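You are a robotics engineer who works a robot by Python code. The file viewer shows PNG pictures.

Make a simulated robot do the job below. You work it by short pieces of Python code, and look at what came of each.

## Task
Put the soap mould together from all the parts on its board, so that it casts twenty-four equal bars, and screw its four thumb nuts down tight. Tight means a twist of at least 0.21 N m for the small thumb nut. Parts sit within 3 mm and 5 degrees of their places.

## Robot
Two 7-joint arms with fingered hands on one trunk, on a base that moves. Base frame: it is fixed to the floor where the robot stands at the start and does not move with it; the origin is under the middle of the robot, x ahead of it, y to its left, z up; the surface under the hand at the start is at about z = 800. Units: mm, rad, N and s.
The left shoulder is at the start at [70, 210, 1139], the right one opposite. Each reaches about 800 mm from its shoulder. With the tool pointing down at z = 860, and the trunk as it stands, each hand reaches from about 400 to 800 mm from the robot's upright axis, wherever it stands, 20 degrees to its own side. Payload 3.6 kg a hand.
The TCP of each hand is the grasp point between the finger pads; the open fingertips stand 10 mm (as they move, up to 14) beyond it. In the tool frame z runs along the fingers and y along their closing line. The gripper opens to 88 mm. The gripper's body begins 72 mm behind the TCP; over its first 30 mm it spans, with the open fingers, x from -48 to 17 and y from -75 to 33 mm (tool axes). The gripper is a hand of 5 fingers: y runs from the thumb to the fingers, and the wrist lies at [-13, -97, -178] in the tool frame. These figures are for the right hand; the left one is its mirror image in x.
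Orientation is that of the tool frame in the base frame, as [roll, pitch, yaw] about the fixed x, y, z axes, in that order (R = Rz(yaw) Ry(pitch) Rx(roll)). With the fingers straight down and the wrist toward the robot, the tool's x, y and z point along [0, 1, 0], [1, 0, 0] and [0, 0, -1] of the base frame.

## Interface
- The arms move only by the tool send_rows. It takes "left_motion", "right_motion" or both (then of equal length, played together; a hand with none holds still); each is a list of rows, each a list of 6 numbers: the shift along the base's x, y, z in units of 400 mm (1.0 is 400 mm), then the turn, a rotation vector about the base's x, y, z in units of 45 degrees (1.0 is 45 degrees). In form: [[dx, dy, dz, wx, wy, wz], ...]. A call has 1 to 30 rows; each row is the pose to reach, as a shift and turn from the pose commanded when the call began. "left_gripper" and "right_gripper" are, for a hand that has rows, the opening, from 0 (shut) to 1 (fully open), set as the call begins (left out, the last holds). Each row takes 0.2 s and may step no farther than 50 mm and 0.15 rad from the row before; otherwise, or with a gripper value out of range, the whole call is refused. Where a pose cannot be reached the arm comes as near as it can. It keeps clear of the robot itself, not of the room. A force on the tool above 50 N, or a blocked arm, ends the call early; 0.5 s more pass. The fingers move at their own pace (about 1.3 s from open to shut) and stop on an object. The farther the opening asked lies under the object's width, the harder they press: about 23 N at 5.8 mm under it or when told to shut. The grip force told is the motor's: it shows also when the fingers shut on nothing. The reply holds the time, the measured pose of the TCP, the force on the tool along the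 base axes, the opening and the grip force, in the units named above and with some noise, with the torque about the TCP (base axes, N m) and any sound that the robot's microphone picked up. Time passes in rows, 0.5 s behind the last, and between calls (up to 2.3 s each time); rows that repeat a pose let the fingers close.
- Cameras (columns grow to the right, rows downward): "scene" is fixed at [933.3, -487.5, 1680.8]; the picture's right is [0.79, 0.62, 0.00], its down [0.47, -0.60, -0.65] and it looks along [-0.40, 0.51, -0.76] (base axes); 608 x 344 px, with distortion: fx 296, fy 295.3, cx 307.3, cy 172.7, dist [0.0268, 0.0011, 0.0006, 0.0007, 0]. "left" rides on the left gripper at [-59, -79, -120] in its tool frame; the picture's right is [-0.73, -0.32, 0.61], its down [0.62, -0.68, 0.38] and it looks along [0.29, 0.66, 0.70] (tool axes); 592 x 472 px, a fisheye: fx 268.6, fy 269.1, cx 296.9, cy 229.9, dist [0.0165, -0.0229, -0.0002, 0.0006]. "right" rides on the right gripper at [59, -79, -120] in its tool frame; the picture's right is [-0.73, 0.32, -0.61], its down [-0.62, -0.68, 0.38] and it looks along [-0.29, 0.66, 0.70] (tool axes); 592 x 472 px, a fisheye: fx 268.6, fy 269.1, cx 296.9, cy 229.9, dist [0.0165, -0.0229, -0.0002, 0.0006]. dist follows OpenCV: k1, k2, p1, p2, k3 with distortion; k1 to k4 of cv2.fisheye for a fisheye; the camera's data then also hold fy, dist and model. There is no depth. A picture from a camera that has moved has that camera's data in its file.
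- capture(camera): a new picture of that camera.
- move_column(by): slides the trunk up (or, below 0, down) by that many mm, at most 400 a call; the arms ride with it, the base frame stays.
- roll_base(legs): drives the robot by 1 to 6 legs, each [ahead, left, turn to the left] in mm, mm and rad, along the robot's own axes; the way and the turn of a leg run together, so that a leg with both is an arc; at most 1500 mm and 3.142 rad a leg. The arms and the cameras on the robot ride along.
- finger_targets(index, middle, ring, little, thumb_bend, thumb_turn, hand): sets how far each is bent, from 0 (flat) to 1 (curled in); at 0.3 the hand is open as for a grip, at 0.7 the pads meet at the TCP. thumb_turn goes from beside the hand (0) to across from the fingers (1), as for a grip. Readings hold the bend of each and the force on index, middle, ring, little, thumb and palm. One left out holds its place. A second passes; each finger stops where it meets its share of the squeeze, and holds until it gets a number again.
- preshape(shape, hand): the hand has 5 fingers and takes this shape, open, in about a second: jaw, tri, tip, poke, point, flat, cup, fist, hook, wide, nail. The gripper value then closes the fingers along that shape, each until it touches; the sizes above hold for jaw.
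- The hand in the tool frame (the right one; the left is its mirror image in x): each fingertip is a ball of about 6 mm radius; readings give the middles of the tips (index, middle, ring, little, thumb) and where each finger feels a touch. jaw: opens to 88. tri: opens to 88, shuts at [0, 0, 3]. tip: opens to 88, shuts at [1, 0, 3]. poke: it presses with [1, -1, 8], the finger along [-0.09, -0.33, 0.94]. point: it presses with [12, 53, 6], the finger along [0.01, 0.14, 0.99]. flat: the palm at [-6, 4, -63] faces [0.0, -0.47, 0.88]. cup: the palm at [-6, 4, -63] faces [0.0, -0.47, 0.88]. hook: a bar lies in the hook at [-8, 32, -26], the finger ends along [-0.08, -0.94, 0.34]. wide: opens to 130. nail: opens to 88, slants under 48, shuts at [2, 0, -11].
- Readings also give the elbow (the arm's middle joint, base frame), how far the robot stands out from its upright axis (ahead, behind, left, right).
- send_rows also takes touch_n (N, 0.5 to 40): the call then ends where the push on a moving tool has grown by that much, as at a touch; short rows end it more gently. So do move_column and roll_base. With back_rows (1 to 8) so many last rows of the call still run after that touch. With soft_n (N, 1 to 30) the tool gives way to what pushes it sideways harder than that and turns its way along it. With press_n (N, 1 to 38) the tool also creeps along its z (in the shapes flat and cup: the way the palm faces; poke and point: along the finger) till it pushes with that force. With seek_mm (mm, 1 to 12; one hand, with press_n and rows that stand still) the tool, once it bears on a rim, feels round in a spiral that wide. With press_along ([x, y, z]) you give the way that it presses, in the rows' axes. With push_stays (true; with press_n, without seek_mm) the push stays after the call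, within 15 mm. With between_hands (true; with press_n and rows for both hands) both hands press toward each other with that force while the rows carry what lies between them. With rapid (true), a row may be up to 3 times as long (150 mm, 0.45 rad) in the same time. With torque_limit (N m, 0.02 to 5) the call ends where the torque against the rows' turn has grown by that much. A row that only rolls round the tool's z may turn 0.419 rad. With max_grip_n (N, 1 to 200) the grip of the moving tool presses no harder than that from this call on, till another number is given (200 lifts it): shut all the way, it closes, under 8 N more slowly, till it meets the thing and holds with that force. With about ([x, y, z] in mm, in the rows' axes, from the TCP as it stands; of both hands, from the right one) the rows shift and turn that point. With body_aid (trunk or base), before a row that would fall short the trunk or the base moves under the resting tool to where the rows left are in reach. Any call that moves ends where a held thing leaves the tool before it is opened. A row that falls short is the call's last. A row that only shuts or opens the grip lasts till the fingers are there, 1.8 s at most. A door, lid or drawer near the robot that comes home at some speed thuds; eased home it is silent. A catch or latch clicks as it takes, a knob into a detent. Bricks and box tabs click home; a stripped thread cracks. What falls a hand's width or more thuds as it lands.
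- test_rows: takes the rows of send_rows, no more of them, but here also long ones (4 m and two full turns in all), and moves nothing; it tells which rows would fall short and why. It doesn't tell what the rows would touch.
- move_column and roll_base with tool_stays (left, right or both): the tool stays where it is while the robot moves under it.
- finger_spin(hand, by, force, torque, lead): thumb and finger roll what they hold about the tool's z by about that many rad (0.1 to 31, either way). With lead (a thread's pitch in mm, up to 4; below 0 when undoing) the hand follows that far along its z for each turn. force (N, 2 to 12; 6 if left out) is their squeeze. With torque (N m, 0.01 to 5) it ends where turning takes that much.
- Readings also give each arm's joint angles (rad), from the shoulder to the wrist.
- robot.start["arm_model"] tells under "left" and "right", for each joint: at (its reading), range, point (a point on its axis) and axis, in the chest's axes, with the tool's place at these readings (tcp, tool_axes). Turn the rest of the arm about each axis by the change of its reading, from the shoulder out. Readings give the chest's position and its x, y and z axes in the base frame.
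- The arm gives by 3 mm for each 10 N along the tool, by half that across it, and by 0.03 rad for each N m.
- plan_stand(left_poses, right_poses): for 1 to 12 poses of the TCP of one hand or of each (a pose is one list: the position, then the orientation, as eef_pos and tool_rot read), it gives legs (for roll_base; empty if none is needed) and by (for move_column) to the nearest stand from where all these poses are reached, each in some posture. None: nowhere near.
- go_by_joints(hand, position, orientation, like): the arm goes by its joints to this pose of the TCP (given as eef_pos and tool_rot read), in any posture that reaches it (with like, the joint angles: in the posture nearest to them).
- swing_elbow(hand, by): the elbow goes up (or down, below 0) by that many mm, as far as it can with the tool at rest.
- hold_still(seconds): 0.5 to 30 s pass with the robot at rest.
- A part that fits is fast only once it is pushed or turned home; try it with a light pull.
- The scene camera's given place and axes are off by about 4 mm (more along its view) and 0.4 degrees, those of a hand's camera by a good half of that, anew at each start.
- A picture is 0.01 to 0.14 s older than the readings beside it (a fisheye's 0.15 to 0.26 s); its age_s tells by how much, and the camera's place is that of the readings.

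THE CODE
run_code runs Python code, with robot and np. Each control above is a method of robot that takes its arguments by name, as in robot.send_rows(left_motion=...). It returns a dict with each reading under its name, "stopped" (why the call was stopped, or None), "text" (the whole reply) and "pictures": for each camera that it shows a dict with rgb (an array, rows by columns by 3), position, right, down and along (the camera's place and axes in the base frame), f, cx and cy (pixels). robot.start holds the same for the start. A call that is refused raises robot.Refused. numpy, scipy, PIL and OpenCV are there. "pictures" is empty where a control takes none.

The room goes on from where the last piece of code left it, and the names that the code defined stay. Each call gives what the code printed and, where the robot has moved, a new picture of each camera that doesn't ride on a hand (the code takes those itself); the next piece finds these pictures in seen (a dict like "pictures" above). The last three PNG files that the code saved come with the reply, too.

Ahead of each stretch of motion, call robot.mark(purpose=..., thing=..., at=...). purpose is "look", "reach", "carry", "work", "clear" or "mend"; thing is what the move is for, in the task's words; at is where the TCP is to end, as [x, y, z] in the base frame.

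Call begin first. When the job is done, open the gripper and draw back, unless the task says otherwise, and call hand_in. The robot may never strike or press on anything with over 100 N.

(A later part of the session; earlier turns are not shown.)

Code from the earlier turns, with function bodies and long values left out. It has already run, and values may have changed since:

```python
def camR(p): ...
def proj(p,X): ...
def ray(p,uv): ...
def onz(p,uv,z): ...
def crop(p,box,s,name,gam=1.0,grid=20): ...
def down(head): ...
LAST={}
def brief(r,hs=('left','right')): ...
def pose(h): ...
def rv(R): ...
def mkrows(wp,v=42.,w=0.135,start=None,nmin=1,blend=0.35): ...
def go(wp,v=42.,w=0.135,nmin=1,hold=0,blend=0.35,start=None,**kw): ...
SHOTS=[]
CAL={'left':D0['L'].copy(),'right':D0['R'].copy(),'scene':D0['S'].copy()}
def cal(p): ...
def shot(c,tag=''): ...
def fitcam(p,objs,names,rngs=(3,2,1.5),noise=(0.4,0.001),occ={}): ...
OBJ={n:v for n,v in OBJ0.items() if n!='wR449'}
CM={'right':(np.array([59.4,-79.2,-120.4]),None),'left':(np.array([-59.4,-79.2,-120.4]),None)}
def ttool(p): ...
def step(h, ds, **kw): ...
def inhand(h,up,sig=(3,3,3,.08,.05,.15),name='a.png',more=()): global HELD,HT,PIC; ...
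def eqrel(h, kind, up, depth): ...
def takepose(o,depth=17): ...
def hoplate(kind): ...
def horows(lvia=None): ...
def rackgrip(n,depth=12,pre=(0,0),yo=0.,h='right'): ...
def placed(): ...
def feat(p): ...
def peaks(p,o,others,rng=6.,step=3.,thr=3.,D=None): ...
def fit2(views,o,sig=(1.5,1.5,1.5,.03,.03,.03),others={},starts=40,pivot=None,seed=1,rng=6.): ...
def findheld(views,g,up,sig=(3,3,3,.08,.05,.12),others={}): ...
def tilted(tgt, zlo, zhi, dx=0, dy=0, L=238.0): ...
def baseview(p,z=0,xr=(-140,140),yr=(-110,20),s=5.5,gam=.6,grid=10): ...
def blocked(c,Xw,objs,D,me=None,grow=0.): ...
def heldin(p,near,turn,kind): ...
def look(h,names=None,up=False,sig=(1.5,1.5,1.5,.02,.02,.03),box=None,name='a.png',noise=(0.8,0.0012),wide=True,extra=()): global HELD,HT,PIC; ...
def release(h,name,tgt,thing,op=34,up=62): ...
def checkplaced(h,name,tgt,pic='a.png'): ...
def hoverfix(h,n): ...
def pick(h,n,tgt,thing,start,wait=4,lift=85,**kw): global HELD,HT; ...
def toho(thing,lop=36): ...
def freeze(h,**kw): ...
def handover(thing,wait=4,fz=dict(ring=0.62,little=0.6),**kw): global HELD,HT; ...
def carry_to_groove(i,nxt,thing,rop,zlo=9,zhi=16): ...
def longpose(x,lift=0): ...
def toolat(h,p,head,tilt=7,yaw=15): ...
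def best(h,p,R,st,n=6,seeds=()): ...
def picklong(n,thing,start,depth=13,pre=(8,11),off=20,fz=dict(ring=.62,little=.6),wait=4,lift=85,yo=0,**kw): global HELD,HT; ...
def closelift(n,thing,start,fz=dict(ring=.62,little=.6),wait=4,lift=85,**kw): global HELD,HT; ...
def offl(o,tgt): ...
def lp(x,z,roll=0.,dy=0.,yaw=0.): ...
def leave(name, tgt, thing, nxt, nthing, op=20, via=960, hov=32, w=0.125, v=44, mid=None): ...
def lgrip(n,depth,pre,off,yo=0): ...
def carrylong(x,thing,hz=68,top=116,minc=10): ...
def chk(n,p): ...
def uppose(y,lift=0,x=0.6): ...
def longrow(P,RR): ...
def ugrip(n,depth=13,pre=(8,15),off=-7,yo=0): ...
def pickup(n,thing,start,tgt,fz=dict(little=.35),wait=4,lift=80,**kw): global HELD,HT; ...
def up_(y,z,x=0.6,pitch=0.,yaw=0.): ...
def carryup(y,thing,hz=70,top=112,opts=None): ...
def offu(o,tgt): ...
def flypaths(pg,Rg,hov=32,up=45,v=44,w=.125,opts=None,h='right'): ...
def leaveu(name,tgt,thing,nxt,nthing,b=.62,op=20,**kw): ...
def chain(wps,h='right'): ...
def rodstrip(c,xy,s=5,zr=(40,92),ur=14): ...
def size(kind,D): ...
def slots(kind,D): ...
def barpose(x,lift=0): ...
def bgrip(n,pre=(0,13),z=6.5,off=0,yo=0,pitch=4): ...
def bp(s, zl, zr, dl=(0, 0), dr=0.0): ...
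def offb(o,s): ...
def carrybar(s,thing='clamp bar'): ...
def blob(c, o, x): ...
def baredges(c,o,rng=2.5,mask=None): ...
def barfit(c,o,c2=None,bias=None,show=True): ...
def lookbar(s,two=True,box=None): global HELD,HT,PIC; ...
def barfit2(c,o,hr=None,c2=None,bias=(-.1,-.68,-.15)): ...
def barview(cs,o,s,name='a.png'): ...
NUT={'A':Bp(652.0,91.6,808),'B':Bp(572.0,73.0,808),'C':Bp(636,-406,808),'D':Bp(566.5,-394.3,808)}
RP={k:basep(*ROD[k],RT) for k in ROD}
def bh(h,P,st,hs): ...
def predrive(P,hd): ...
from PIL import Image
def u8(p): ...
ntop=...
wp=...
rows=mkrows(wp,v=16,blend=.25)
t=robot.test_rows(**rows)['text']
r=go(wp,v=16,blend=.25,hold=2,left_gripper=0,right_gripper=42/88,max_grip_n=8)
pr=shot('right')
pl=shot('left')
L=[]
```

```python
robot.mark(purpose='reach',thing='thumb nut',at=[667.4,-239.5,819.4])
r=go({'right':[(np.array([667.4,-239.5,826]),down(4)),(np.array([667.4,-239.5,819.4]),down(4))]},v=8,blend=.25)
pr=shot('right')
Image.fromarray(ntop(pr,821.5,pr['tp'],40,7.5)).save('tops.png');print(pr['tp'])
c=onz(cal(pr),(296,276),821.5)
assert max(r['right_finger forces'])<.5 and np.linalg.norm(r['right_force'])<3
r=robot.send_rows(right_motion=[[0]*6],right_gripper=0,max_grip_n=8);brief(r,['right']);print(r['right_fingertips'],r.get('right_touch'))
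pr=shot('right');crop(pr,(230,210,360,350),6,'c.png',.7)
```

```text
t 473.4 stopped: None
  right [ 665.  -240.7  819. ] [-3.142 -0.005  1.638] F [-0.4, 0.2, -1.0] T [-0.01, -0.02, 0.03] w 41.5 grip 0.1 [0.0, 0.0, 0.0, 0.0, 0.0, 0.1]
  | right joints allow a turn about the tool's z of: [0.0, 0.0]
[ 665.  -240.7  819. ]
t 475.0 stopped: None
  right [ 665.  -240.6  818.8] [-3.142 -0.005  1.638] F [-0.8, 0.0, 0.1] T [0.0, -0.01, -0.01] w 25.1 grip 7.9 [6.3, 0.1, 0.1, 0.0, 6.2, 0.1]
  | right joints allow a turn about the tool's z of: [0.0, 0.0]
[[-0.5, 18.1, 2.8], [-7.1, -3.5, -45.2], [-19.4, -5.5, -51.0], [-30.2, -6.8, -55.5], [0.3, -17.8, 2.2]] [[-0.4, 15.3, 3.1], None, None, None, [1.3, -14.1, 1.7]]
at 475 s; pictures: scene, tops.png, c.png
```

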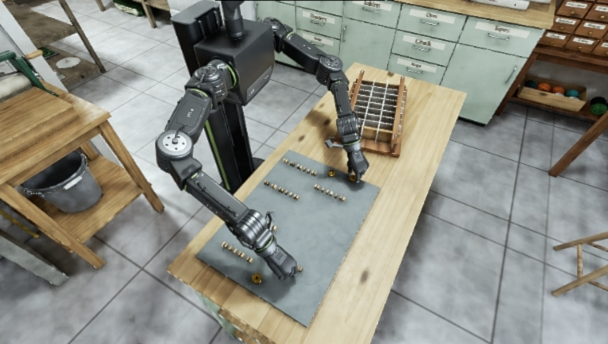

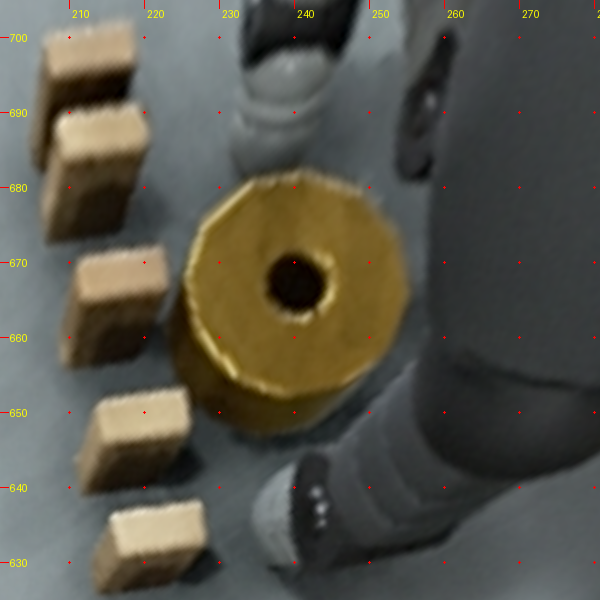

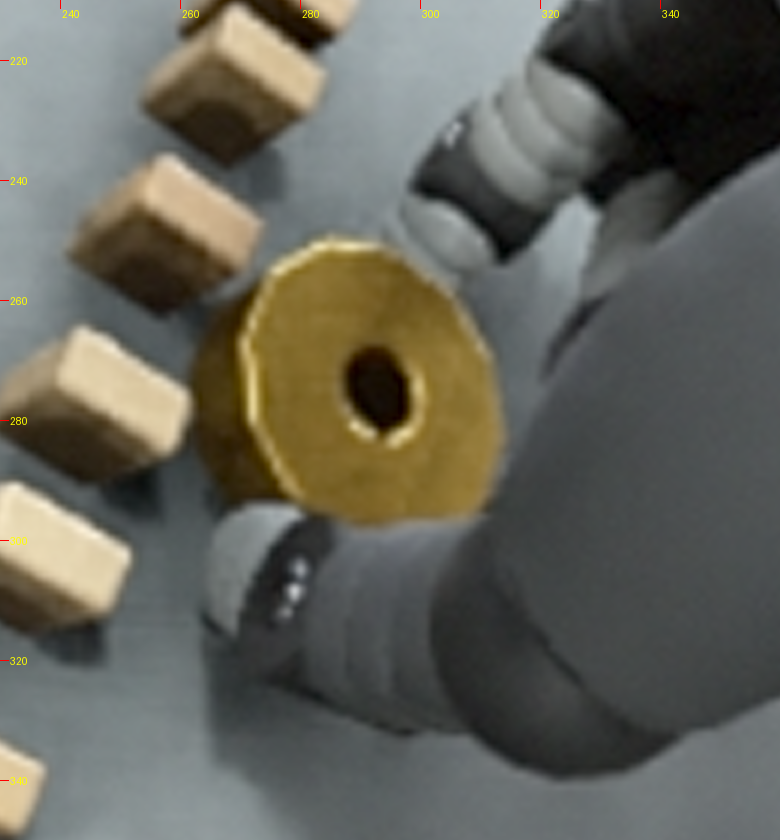

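```python
def nut_in_tool(p,uv,zt):
    q=cal(p);tp,tR=p['tp'],p['tR'];o=tR.T@(q['position']-tp);v=tR.T@ray(q,uv);return o+v*(zt-o[2])/v[2]
print(nut_in_tool(pr,(293.5,275.5),-2.7),nut_in_tool(pl,(301.3,277.8),-2.5))
p1,R1=pose('right');p2,R2=pose('left')
print(RP)
for hr,hl in ((25,30),(30,35),(20,25)):
    wp={'right':[(p1+[0,-1,45],R1),(np.array([660,-100,950.]),down(8)),(np.array([665,340,962.]),down(hr-2)),(np.r_[RP['fr'][:2],955],down(hr)),(np.r_[RP['fr'][:2],940],down(hr))],
        'left':[(p2+[0,0,45],R2),(np.array([620,250,960.]),down(-15)),(np.array([525,740,965.]),down(hl-3)),(np.r_[RP['fl'][:2],955],down(hl)),(np.r_[RP['fl'][:2],940],down(hl))]}
    rows=mkrows(wp,v=44,blend=.3);t=robot.test_rows(**rows)['text'];print(hr,hl,len(rows['right_motion']),t.split('left fingertips')[0][:400])
    if 'every row is in reach' in t: break
print(np.hstack([np.array(rows['right_motion'])[:,:3]*400+p1,np.array(rows['left_motion'])[:,:3]*400+p2]))
```

```text
[-0.54  2.13 -2.7 ] [-0.24 -0.6  -2.5 ]
{'nr': array([492.28, 327.37, 903.01]), 'nl': array([332.16, 719.87, 903.03]), 'fr': array([673.17, 401.  , 903.02]), 'fl': array([512.92, 793.55, 903.04])}
25 30 18 every row is in reach

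[[ 665.   -240.93  833.5   634.1   181.    833.51]
 [ 664.51 -227.77  872.22  632.31  189.75  875.91]
 [ 663.18 -190.1   895.15  627.06  215.45  911.78]
 [ 661.85 -152.43  918.08  621.44  243.12  945.88]
 [ 660.74 -113.45  938.57  613.5   283.53  960.28]
 [ 660.42  -70.86  949.66  605.04  327.14  960.79]
 [ 660.83  -26.83  952.    596.59  370.76  961.23]
 [ 661.33   17.27  953.2   588.13  414.38  961.68]
 [ 661.83   61.37  954.4   579.67  458.    962.12]
 [ 662.33  105.47  955.6   571.22  501.62  962.57]
 [ 662.84  149.57  956.81  562.76  545.24  963.01]
 [ 663.34  193.68  958.01  554.3   588.85  963.46]
 [ 663.84  237.78  959.21  545.85  632.47  963.9 ]
 [ 664.34  281.88  960.41  537.39  676.09  964.35]
 [ 664.88  325.98  961.57  528.93  719.71  964.79]
 [ 668.98  369.75  958.59  519.83  762.9   960.72]
 [ 673.16  400.96  951.31  512.93  793.5   951.39]
 [ 673.17  401.    940.    512.92  793.55  940.  ]]
at 475 s; pictures: scene
```

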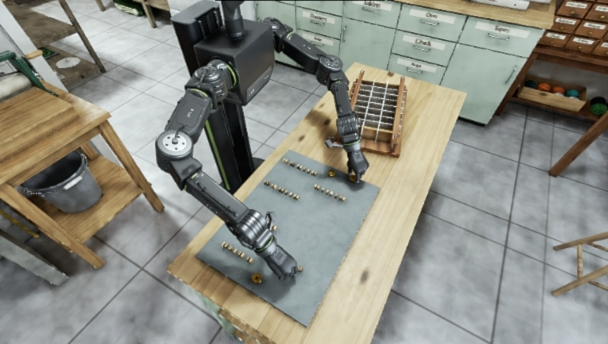

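```python
wp['right'][0]=(p1+[0,-1,60],R1);wp['left'][0]=(p2+[0,0,60],R2)
rows=mkrows(wp,v=42,blend=.3)
for k in rows: rows[k]=[[0,0,5/400,0,0,0]]+rows[k]+[rows[k][-1]]*2
t=robot.test_rows(**rows)['text'];print(t[:30]);print(np.array(rows['right_motion'])[:4,:3]*400);assert 'every row is in reach' in t
robot.mark(purpose='carry',thing='thumb nuts',at=[673.2,401,914])
r=robot.send_rows(**rows,max_grip_n=10);brief(r);print(r.get('right_touch'),r.get('left_touch'))
pr=shot('right'); pl=shot('left')
Image.fromarray(np.hstack([u8(pl),u8(pr)])).save('both.png')
a=crop(pl,(260,220,400,360),5,None,.7);b=crop(pr,(195,220,335,360),5,None,.7)
Image.fromarray(np.hstack([np.array(a),np.array(b)])).save('c.png')
```

```text
every row is in reach
left fin
[[ 0.    0.    5.  ]
 [ 0.   -0.23 14.  ]
 [-0.1   2.07 55.57]
 [-1.31 36.15 78.68]]
t 480.9 stopped: None
  left [512.2 791.8 940.2] [ 3.138 -0.003  2.09 ] F [0.1, 0.2, -0.5] T [0.04, -0.02, -0.03] w 22.3 grip 9.6 [9.2, 0.0, 0.0, 0.0, 9.2, 0.1]
  right [675.4 401.4 938.2] [-3.141  0.004  2.014] F [0.0, -0.5, -0.3] T [-0.01, -0.03, -0.02] w 24.3 grip 10.2 [8.7, 0.0, 0.0, 0.0, 8.7, 0.0]
  | left joints allow a turn about the tool's z of: [1.047, -1.222]
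  | right joints allow a turn about the tool's z of: [0.698, -0.698]
[[-0.1, 14.2, 3.8], None, None, None, [0.3, -13.5, 1.1]] [[0.0, 12.8, 2.6], None, None, None, [-0.2, -15.3, 2.3]]
at 481 s; pictures: scene, both.png, c.png
```

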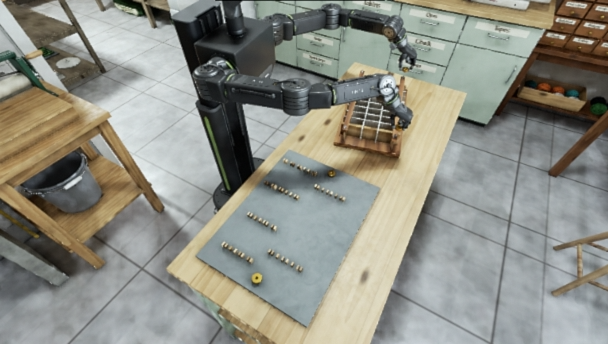

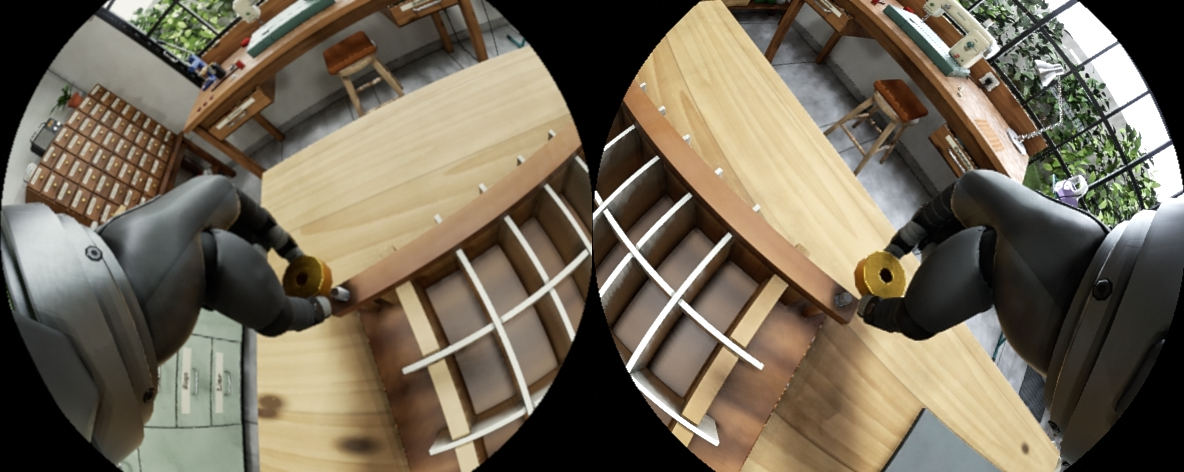

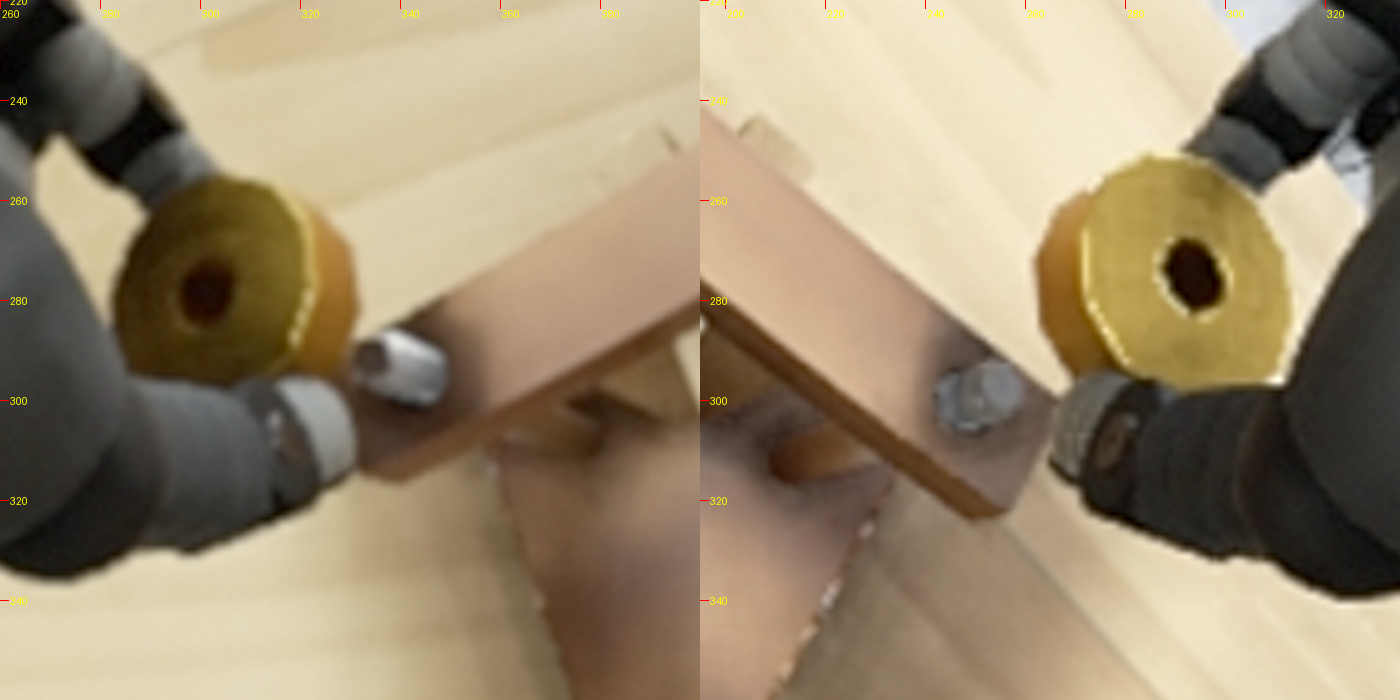

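```python
from PIL import ImageDraw
def circ_overlay(p,box,s,circles,gam=.7):
    I=crop(p,box,s,None,gam);D=ImageDraw.Draw(I);q=cal(p)
    for C,R,rad,col in circles:
        for a in np.linspace(0,2*np.pi,25)[:-1]:
            u,v=np.ravel(proj(q,C+R@np.array([rad*np.cos(a),rad*np.sin(a),0])));x,y=(u-box[0])*s,(v-box[1])*s
            D.ellipse([x-1.2,y-1.2,x+1.2,y+1.2],fill=col)
    return np.array(I)
res={}
ims=[]
for h,p,uvn,uvr,zt,box,rod in (('left',pl,(301.3,278.3),(334.6,291.0),-2.5,(275,245,360,315),'fl'),('right',pr,(293.8,275.0),(254.6,296.8),-2.7,(235,245,320,315),'fr')):
    n0=nut_in_tool(p,uvn,zt);rp0=onz(cal(p),uvr,903)
    print(h,'raw: nut in tool',n0,'rod in tool',p['tR'].T@(rp0-p['tp']),'rod',rp0,'model',RP[rod])
    out=fitcam(p,OBJ,placed(),noise=(1.5,.002));print(p.get('dn'))
    tp,tR=ttool(p);q=cal(p);N=tp+tR@n0;rp=onz(q,uvr,903)
    print('  fit: tool',tp,'rv',np.degrees(rv(tR@p['tR'].T)),'nut',N,'rod seen',rp,'model',RP[rod],'toolz',tR[:,2])
    res[h]=(n0,N,rp,tp,tR)
    ims.append(circ_overlay(p,box,8,[(N,tR,15,(255,0,0)),(N,tR,5,(255,0,0)),(N+tR[:,2]*9,tR,15,(0,255,0)),(RP[rod],np.eye(3),2.8,(0,255,255)),(RP[rod]-[0,0,12.4],np.eye(3),4,(0,0,255))]))
Image.fromarray(np.hstack(ims)).save('c.png')
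```

```text
left raw: nut in tool [ 2.74 -0.05 -2.5 ] rod in tool [ 2.77  1.09 37.21] rod [511.84 794.91 903.  ] model [512.92 793.55 903.04]
cam [ 1.73 -1.66  1.54 -0.08 -0.09  0.07] sd [0.23 0.27 0.24 0.07 0.08 0.06] n 491 mad 0.23
[ 1.73 -1.66  1.54 -0.   -0.    0.  ]
  fit: tool [512.66 792.44 939.47] rv [ 0.15  0.21 -0.08] nut [511.26 794.78 941.99] rod seen [513.47 793.61 903.  ] model [512.92 793.55 903.04] toolz [-0.    0.01 -1.  ]
right raw: nut in tool [-1.02  3.55 -2.7 ] rod in tool [ 0.1  -3.38 35.2 ] rod [672.34 399.9  903.  ] model [673.17 401.   903.02]
cam [-1.03 -0.97  1.53  0.02 -0.04  0.16] sd [0.21 0.24 0.23 0.06 0.08 0.04] n 542 mad 0.31
[-1.03 -0.97  1.53  0.   -0.    0.  ]
  fit: tool [676.24 403.32 938.01] rv [ 0.11 -0.1  -0.14] nut [679.88 403.92 940.71] rod seen [672.22 401.72 903.  ] model [673.17 401.   903.02] toolz [ 0. -0. -1.]
at 481 s; pictures: c.png
```

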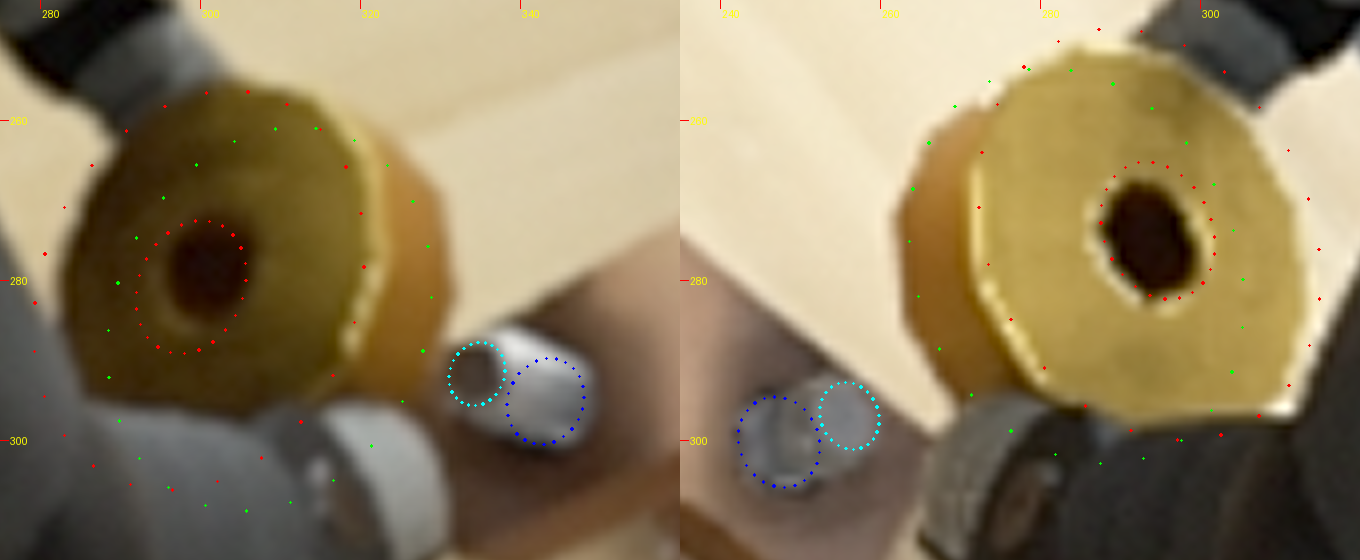

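```python
print(CAL,CM)
for p in SHOTS[-8:]:
    if p['cam']=='scene': continue
    print(p['cam'],p['tp'],p['tR'].T@(p['position']-p['tp']),np.degrees(rv(p['tR'].T@camR(p).T@ (CM[p['cam']][1]))) if True else 0,p.get('dn'))
```

```text
{'left': array([-0.29,  0.56, -2.  ,  0.  ,  0.  , -0.  ]), 'right': array([ 0.23,  1.01,  4.43, -0.01,  0.  ,  0.  ]), 'scene': array([ 4.83, -0.46,  5.52, -0.  ,  0.  , -0.  ])} {'right': (array([  59.4,  -79.2, -120.4]), array([[-0.73,  0.32, -0.61],
       [-0.62, -0.68,  0.38],
       [-0.29,  0.66,  0.7 ]])), 'left': (array([ -59.4,  -79.2, -120.4]), array([[-0.73, -0.32,  0.61],
       [ 0.62, -0.68,  0.38],
       [ 0.29,  0.66,  0.7 ]]))}
left [632.4 179.9 819.2] [ -58.89  -79.24 -119.46] [-0.02  0.02  0.11] None
right [ 666.8 -240.9  835. ] [  60.46  -80.36 -120.37] [-0.1  -0.18  0.05] None
left [634.1 180.9 819. ] [ -60.38  -80.42 -120.19] [-0.08  0.08 -0.09] None
right [ 665.  -240.7  819. ] [  59.53  -78.87 -119.94] [-0.01 -0.08 -0.02] None
right [ 665.  -240.6  818.8] [  59.43  -78.88 -119.94] [ 0.   -0.09 -0.04] None
right [675.4 401.4 938.2] [  59.94  -79.09 -121.39] [-0.1  -0.08  0.06] [-1.03 -0.97  1.53  0.   -0.    0.  ]
left [512.2 791.8 940.2] [ -57.61  -79.92 -121.06] [0.09 0.1  0.12] [ 1.73 -1.66  1.54 -0.   -0.    0.  ]
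at 481 s; pictures: none, as the robot has not moved
```

```python
def nut_in_tool(p,uv,zt):
    q=cal(p);tp,tR=ttool(p);o=tR.T@(q['position']-tp);v=tR.T@ray(q,uv);return o+v*(zt-o[2])/v[2]
ims=[]
for h,p,uvn,uvr,zt,box,rod in (('left',pl,(301.6,278.5),(334.6,291.0),-2.5,(275,245,360,315),'fl'),('right',pr,(293.6,275.0),(255.4,296.8),-2.7,(235,245,320,315),'fr')):
    n0=nut_in_tool(p,uvn,zt)
    tp,tR=ttool(p);q=cal(p);N=tp+tR@n0;rp=onz(q,uvr,903)
    print(h,'nut in tool',n0,'tool',tp,'nut',N,'rod seen',rp,'model',RP[rod],'toolz',np.degrees(tR[:2,2]),'read',p['tp'])
    res[h]=(n0,N,rp,tp,tR)
    ims.append(circ_overlay(p,box,8,[(N,tR,15,(255,0,0)),(N,tR,5,(255,0,0)),(N+tR[:,2]*9,tR,15,(0,255,0)),(RP[rod],np.eye(3),2.8,(0,255,255)),(RP[rod]-[0,0,12.4],np.eye(3),4,(0,0,255))]))
Image.fromarray(np.hstack(ims)).save('c.png')
```

```text
left nut in tool [ 0.46  0.05 -2.5 ] tool [512.66 792.44 939.47] nut [512.48 792.85 941.98] rod seen [513.47 793.61 903.  ] model [512.92 793.55 903.04] toolz [-0.12  0.4 ] read [512.2 791.8 940.2]
right nut in tool [-0.58  2.35 -2.7 ] tool [676.24 403.32 938.01] nut [678.61 403.8  940.71] rod seen [672.74 401.41 903.  ] model [673.17 401.   903.02] toolz [ 0.17 -0.11] read [675.4 401.4 938.2]
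at 481 s; pictures: c.png
```

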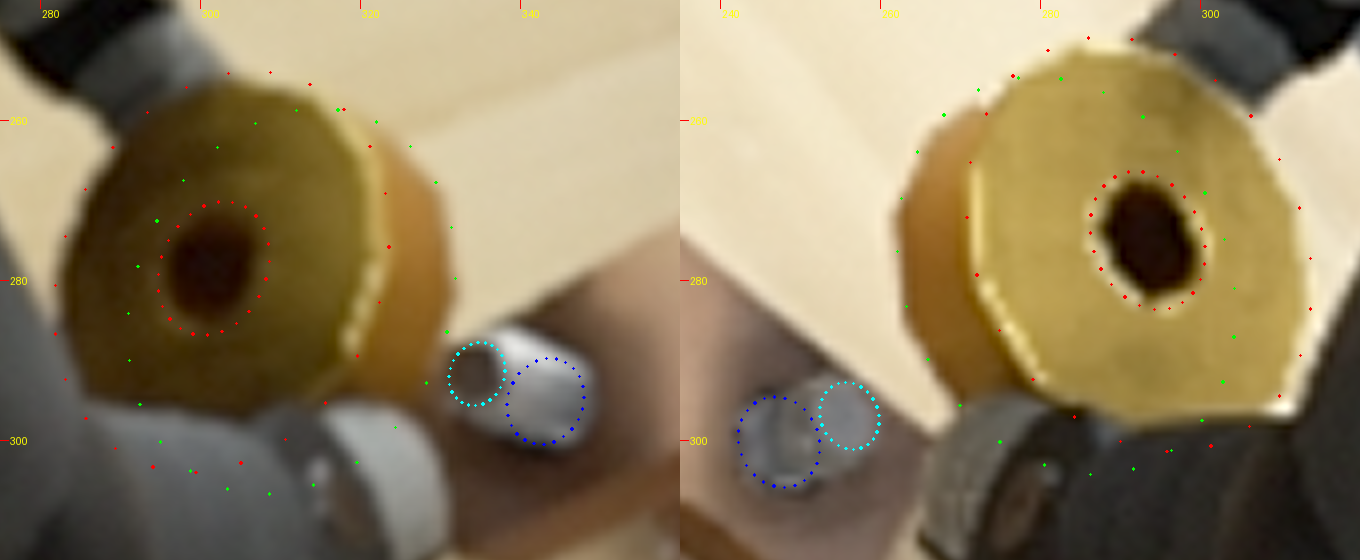

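```python
NT={'left':np.array([-0.2,-0.8,11.]),'right':np.array([0.0,1.4,11.])}
RS={'left':np.r_[(res['left'][2][:2]+RP['fl'][:2])/2,903],'right':np.r_[(res['right'][2][:2]+RP['fr'][:2])/2,903]}
def rel(ds,n,hold=0,fr=None,**kw):
    rows={}
    for h,d in ds.items():
        d=np.r_[d,np.zeros(6-len(d))];L=[]
        for i in range(1,n+1):
            f=i/n;fx=min(1,f*1.6) if fr is None else fr[i-1]
            L.append([float(x) for x in np.r_[d[:2]*fx/400,d[2]*f/400,d[3:]*f/45]])
        rows[h+'_motion']=L+[L[-1]]*hold
    r=robot.send_rows(**rows,**kw);brief(r,list(ds));return r
def look(h,nt,rod):
    p=shot(h);fitcam(p,OBJ,placed(),noise=(1.5,.002));tp,tR=ttool(p);N=tp+tR@nt
    print(h,'tool',tp,'read',p['tp'],'nut bottom',N,'to rod',rod-N,'tilt',np.degrees(tR[:2,2]));return p,rod-N
ds={}
for h in ('left','right'):
    n0,N,rp,tp,tR=res[h];ds[h]=RS[h]+[0,0,4.5]-(tp+tR@NT[h]);print(h,ds[h])
r=rel(ds,3,hold=2)
pl,dl=look('left',NT['left'],RS['left']);pr,dr=look('right',NT['right'],RS['right'])
def two(name='c.png',s=7):
    a=crop(pl,(270,235,370,335),s,None,.7);b=crop(pr,(225,235,325,335),s,None,.7)
    Image.fromarray(np.hstack([np.array(a),np.array(b)])).save(name)
two()
```

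```text
left [  1.15   1.63 -20.97]
right [ -4.59  -2.69 -19.51]
t 482.1 stopped: None
  left [511.1 794.4 918.9] [ 3.138 -0.003  2.09 ] F [-1.0, -0.4, 0.0] T [0.0, 0.02, 0.01] w 22.3 grip 10.0 [9.2, 0.1, 0.0, 0.0, 9.3, 0.0]
  right [668.4 396.6 920.7] [-3.141  0.004  2.014] F [-1.3, -0.3, 0.5] T [-0.04, 0.01, -0.03] w 22.9 grip 9.8 [8.6, 0.0, 0.0, 0.0, 8.4, 0.1]
  | left joints allow a turn about the tool's z of: [1.047, -1.396]
  | right joints allow a turn about the tool's z of: [0.698, -0.873]
cam [ 1.24 -2.6   0.55 -0.08 -0.09  0.15] sd [0.21 0.24 0.2  0.07 0.08 0.05] n 438 mad 0.25
left tool [513.61 794.33 918.67] read [511.1 794.4 918.9] nut bottom [513.01 793.82 907.67] to rod [ 0.19 -0.24 -4.67] tilt [-0.02  0.33]
cam [-1.03  0.72  2.03  0.05 -0.04  0.11] sd [0.19 0.22 0.19 0.06 0.08 0.04] n 492 mad 0.33
right tool [670.78 399.8  918.99] read [668.4 396.6 920.7] nut bottom [672.08 400.36 907.99] to rod [ 0.88  0.85 -4.99] tilt [ 0.15 -0.17]
at 482 s; pictures: scene, c.png
```

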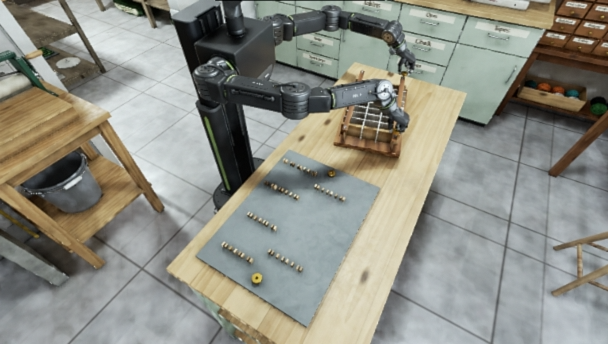

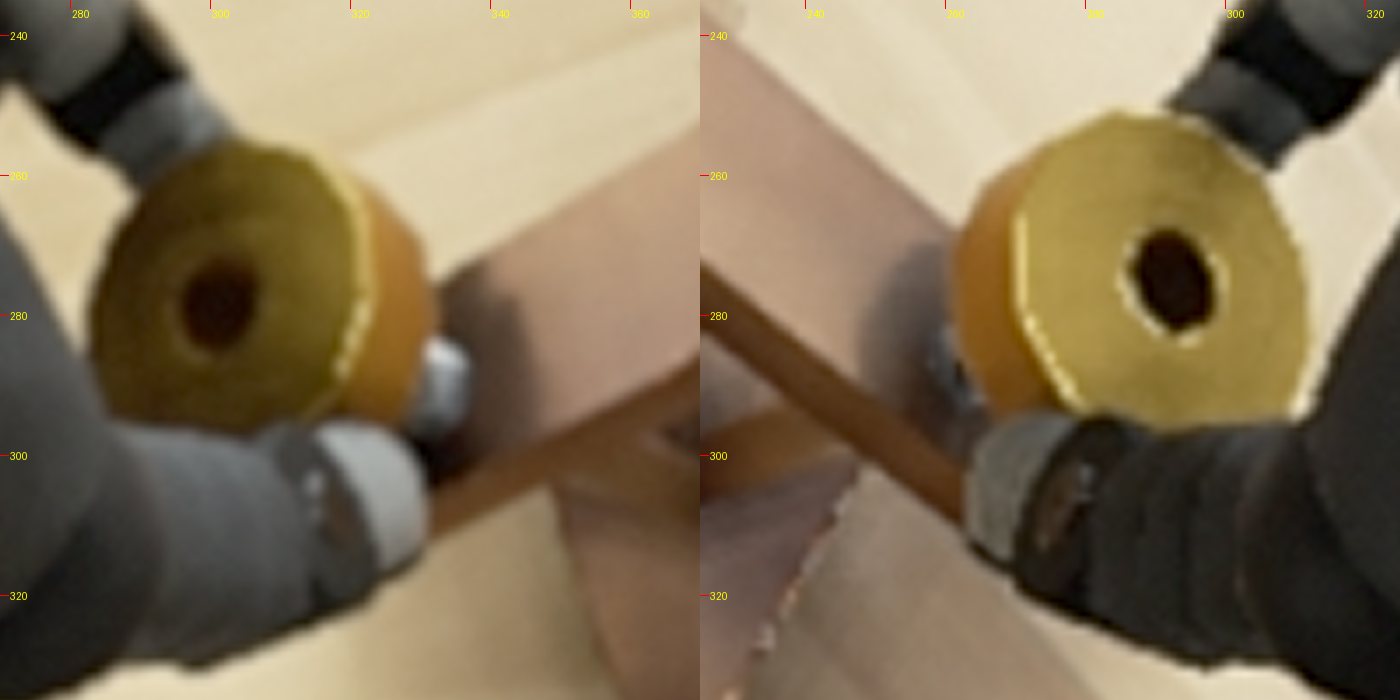

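```python
n=12
r=rel({'left':np.r_[dl[:2],-12],'right':np.r_[dr[:2],-12]},n,fr=[min(1,(i+1)/2) for i in range(n)],touch_n=2.5)
print(r.get('left_touch'),r.get('right_touch'))
pl,dl=look('left',NT['left'],RS['left']);pr,dr=look('right',NT['right'],RS['right']);two()
```

```text
t 485.2 stopped: stopped in row 12 (right hand): the force on the tool changed by as much as was asked; the commanded pose now lies on the row's line, as far along as the tool got
  left [513.7 793.6 908.8] [ 3.14  -0.003  2.09 ] F [0.2, 0.5, -1.1] T [0.0, 0.02, -0.02] w 22.4 grip 9.7 [9.5, 0.0, 0.1, 0.0, 9.1, 0.0]
  right [671.6 399.4 909.6] [3.142 0.006 2.014] F [1.0, -0.6, -1.4] T [0.0, -0.04, -0.02] w 22.6 grip 10.4 [8.7, 0.1, 0.1, 0.0, 8.6, 0.0]
  | left joints allow a turn about the tool's z of: [1.047, -1.396]
  | right joints allow a turn about the tool's z of: [0.698, -0.698]
  | stopped in row 12 (right hand): the force on the tool changed by as much as was asked; the commanded pose now lies on the row's line, as far along as the tool got
[[-0.1, 12.1, 3.0], None, None, None, [0.5, -15.8, 1.8]] [[-1.1, 14.8, 2.8], None, None, None, [0.1, -13.2, 2.1]]
cam [ 0.3  -1.04  1.59 -0.12 -0.14  0.14] sd [0.19 0.23 0.19 0.07 0.08 0.06] n 400 mad 0.22
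left tool [514.15 793.7  907.55] read [513.7 793.6 908.8] nut bottom [513.55 793.19 896.54] to rod [-0.35  0.39  6.46] tilt [-0.05  0.3 ]
cam [-2.37 -0.32  2.13 -0.01 -0.04  0.16] sd [0.18 0.2  0.18 0.06 0.07 0.04] n 449 mad 0.32
right tool [671.7  401.04 906.59] read [671.6 399.4 909.6] nut bottom [673.  401.6 895.6] to rod [-0.05 -0.39  7.4 ] tilt [ 0.19 -0.22]
at 485 s; pictures: scene, c.png
```

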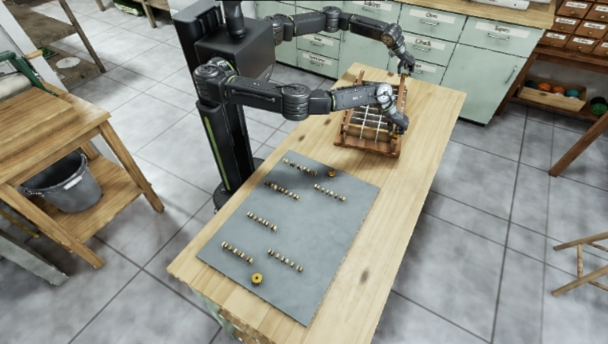

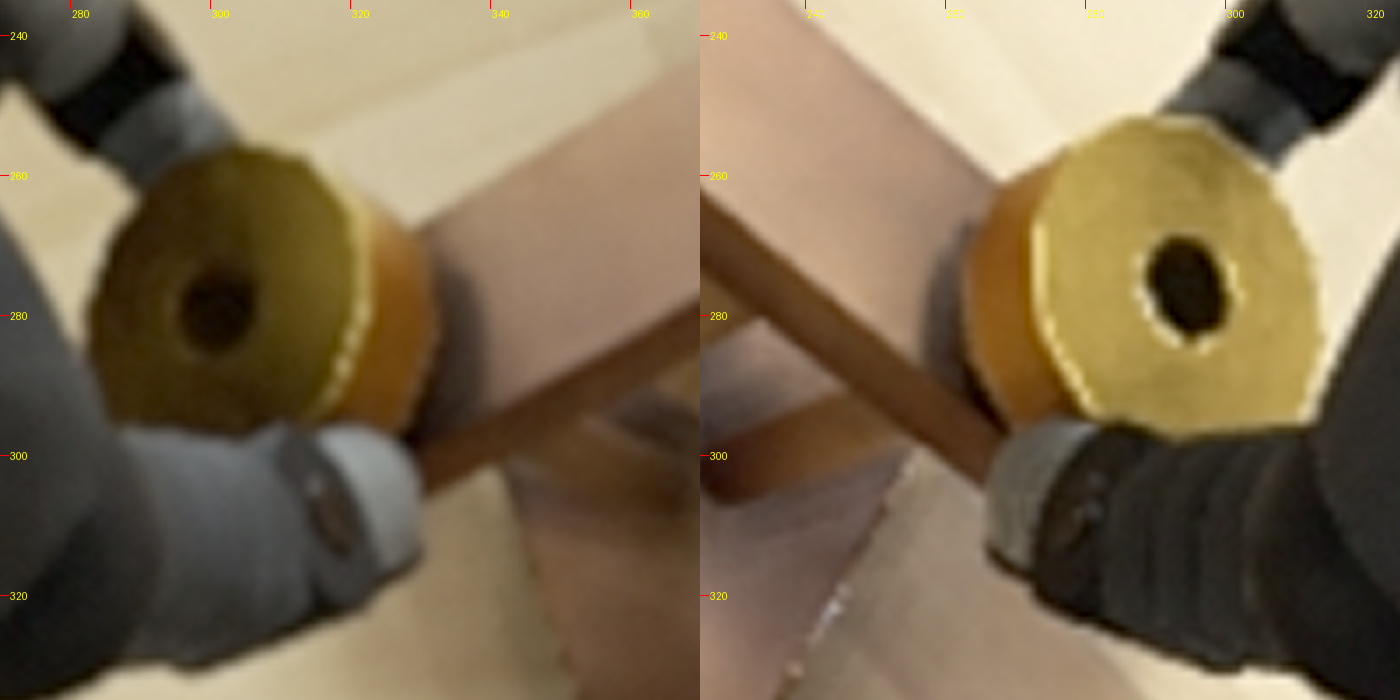

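```python
r=rel({'left':np.array([-0.2,0.2,-5]),'right':np.array([0.3,-0.4,-5])},8,touch_n=3,hold=2)
print(r.get('left_touch'),r.get('right_touch'),r.get('left_mean force'),r.get('right_mean force'))
pl,dl=look('left',NT['left'],RS['left']);pr,dr=look('right',NT['right'],RS['right']);two()
```

```text
t 486.8 stopped: stopped in row 6 (right hand): the force on the tool changed by as much as was asked; the commanded pose now lies on the row's line, as far along as the tool got
  left [513.6 793.3 908.3] [ 3.14  -0.003  2.09 ] F [-2.6, 0.7, 0.6] T [0.03, 0.0, 0.04] w 23.1 grip 10.1 [9.1, 0.0, 0.0, 0.0, 10.0, 0.1]
  right [671.5 399.2 909.2] [3.14  0.006 2.014] F [1.2, -0.5, 0.9] T [0.07, -0.04, -0.01] w 23.0 grip 10.0 [9.6, 0.0, 0.0, 0.0, 8.3, 0.1]
  | left joints allow a turn about the tool's z of: [1.047, -1.396]
  | right joints allow a turn about the tool's z of: [0.698, -0.698]
  | stopped in row 6 (right hand): the force on the tool changed by as much as was asked; the commanded pose now lies on the row's line, as far along as the tool got
[[0.6, 14.1, 2.9], None, None, None, [0.7, -15.4, 1.8]] [[0.0, 15.0, 3.1], None, None, None, [0.0, -12.9, 2.0]] None None
cam [ 0.74 -2.04  1.02 -0.04 -0.08  0.18] sd [0.19 0.23 0.18 0.07 0.08 0.05] n 418 mad 0.23
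left tool [513.99 793.35 906.97] read [513.6 793.3 908.3] nut bottom [513.38 792.85 895.97] to rod [-0.19  0.73  7.03] tilt [-0.08  0.38]
cam [-2.34 -0.2   2.28 -0.   -0.03  0.17] sd [0.18 0.2  0.18 0.06 0.07 0.04] n 460 mad 0.32
right tool [671.67 400.81 906.21] read [671.5 399.2 909.2] nut bottom [672.98 401.37 895.21] to rod [-0.02 -0.17  7.79] tilt [ 0.23 -0.19]
at 487 s; pictures: scene, c.png
```

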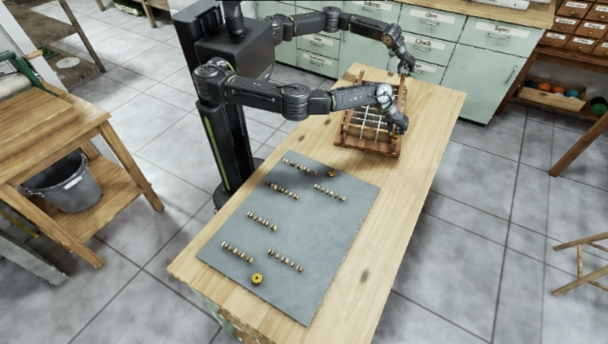

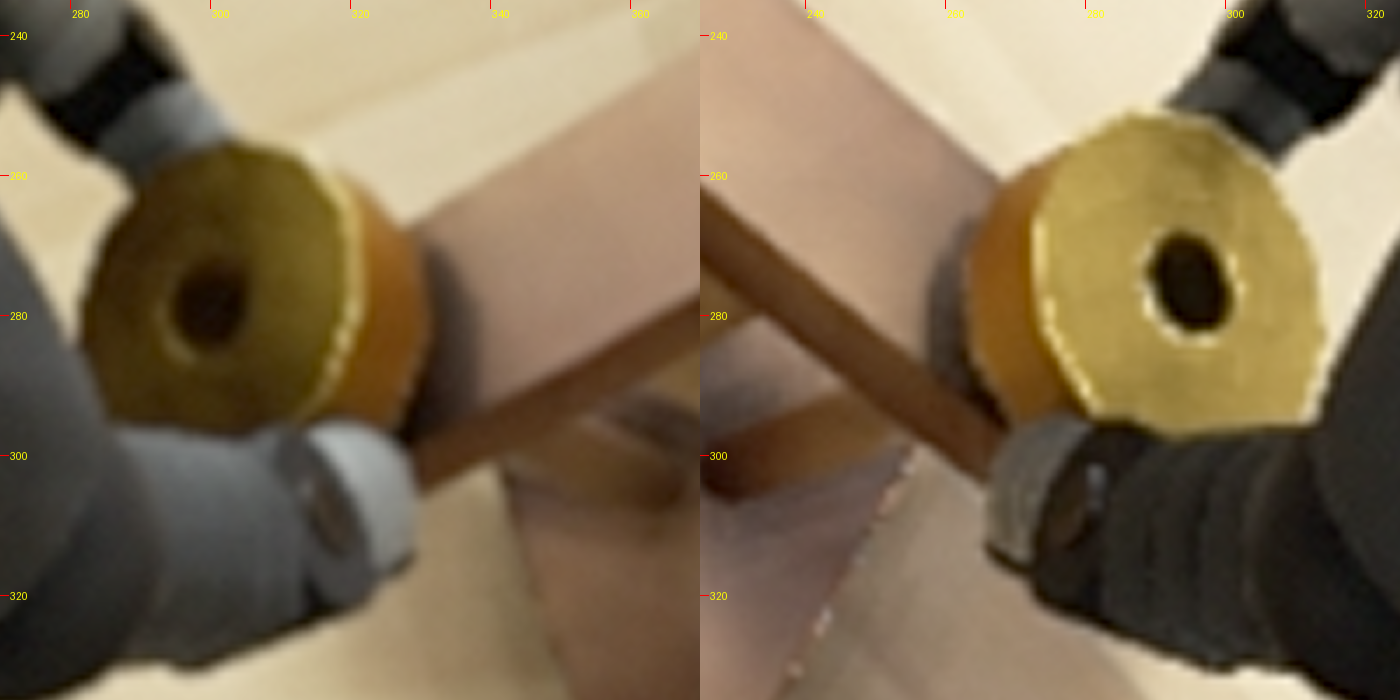

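```python
def nutpos(p,uv,rod):
    # height of the nut's top where the sight line to its hole passes the rod's axis
    q=cal(p);v=ray(q,uv);o=q['position'];t=((rod[:2]-o[:2])@v[:2])/(v[:2]@v[:2]);P=o+t*v;return P[2],P[:2]-rod[:2]
print(nutpos(pl,(300.2,278.4),RS['left']),nutpos(pr,(295.4,275.6),RS['right']))
robot.mark(purpose='work',thing='thumb nut',at=[513.5,793.3,903])
r=robot.finger_spin(hand='left',by=9.4,force=6,torque=0.3,lead=1.25);brief(r,['left']);print(r['left_fingertips'])
pl,dl=look('left',NT['left'],RS['left']);two()
```

```text
(np.float64(911.1171215376119), array([ 0.22, -0.1 ])) (np.float64(911.3155498909309), array([-0.08, -0.39]))
t 520.9 stopped: None
  left [512.3 792.5 907.3] [ 3.14  -0.003  2.09 ] F [-0.3, -0.8, 0.4] T [-0.02, -0.02, 0.02] w 33.0 grip 0.1 [0.1, 0.1, 0.0, 0.0, 0.0, 0.0]
  | fingers rolled: 9.407
  | strokes: 17
[[-0.7, 20.9, 1.9], [7.6, -3.5, -43.4], [20.1, -4.0, -50.8], [30.7, -5.7, -54.7], [0.4, -23.4, 1.9]]
cam [ 0.38 -0.76  0.92 -0.09 -0.07  0.15] sd [0.19 0.23 0.18 0.07 0.08 0.05] n 406 mad 0.22
left tool [513.76 792.89 905.35] read [512.3 792.5 907.3] nut bottom [513.15 792.4  894.35] to rod [0.04 1.18 8.65] tilt [-0.05  0.42]
at 521 s; pictures: scene, c.png
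```

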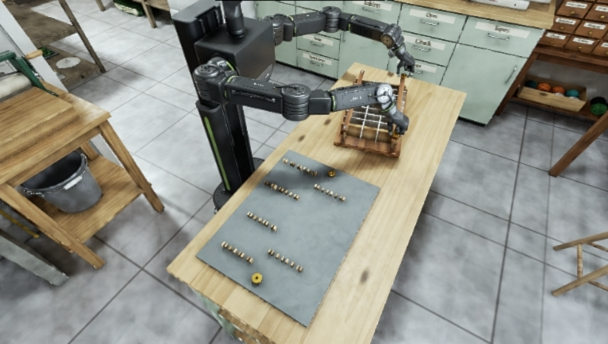

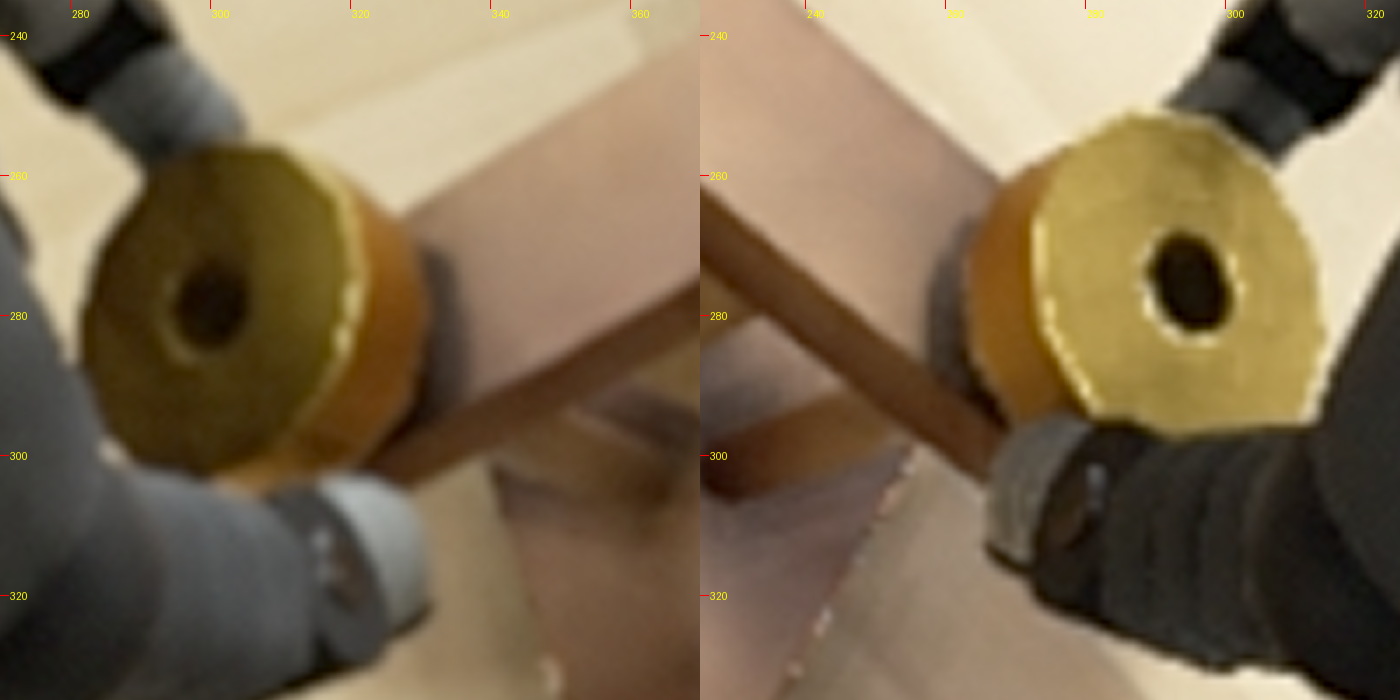

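```python
import time;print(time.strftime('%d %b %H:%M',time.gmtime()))
print(nutpos(pl,(300.2,278.4),RS['left']))
r=robot.finger_spin(hand='left',by=31,force=6,torque=0.3,lead=1.25);brief(r,['left']);print(r['left_fingertips'])
pl,dl=look('left',NT['left'],RS['left']);two();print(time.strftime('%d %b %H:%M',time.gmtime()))
```

```text
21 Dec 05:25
(np.float64(908.9030670854297), array([ 0.19, -0.08]))
Traceback (most recent call last):
  File "code188", line 3, in <module>
    r=robot.finger_spin(hand='left',by=31,force=6,torque=0.3,lead=1.25);brief(r,['left']);print(r['left_fingertips'])
Refused: the controller broke the call off; the robot may have moved
at 612 s; pictures: scene
```

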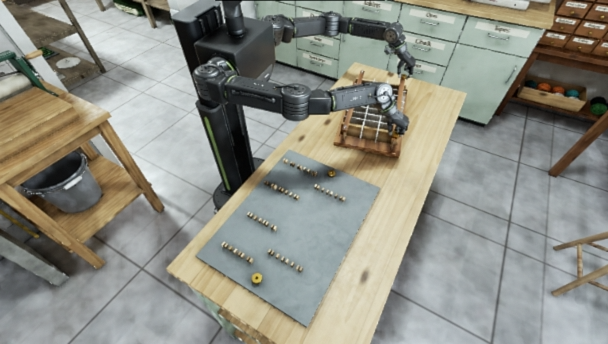

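```python
r=robot.hold_still(seconds=0.5);brief(r);print(r['left_fingertips'],r.get('left_touch'),r['left_shape'],r['left_bend'])
pl,dl=look('left',NT['left'],RS['left']);pr,dr=look('right',NT['right'],RS['right']);two()
Image.fromarray(np.hstack([u8(pl),u8(pr)])).save('both.png')
```

```text
t 612.9 stopped: None
  left [514.5 788.7 904.5] [-3.132 -0.002  1.753] F [0.3, -0.3, -0.2] T [-0.02, 0.0, 0.0] w 30.9 grip 0.1 [0.0, 0.0, 0.0, 0.0, 0.1, 0.0]
  right [670.7 399.6 909.4] [3.142 0.006 2.014] F [-0.1, 0.0, 0.0] T [0.0, -0.01, -0.01] w 24.3 grip 9.8 [8.8, 0.0, 0.0, 0.0, 9.0, 0.0]
[[0.8, 20.8, 3.8], [6.5, -2.1, -48.8], [21.3, -3.5, -55.8], [30.9, -4.3, -60.2], [-3.7, -22.3, 2.4]] None tip [0.56, 1.0, 1.0, 1.0, 0.55, 0.98]
cam [ 1.24 -2.52  1.02 -0.19 -0.1   0.34] sd [0.19 0.19 0.17 0.06 0.08 0.04] n 560 mad 0.31
left tool [514.33 788.12 904.  ] read [514.5 788.7 904.5] nut bottom [513.41 787.85 893.01] to rod [-0.22  5.73  9.99] tilt [-0.89  0.36]
cam [-2.01 -1.48  1.36 -0.02  0.05 -0.22] sd [0.19 0.22 0.19 0.07 0.08 0.05] n 379 mad 0.37
right tool [672.03 401.57 907.64] read [670.7 399.6 909.4] nut bottom [673.35 402.07 896.64] to rod [-0.4  -0.87  6.36] tilt [ 0.28 -0.52]
at 613 s; pictures: scene, c.png, both.png
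```

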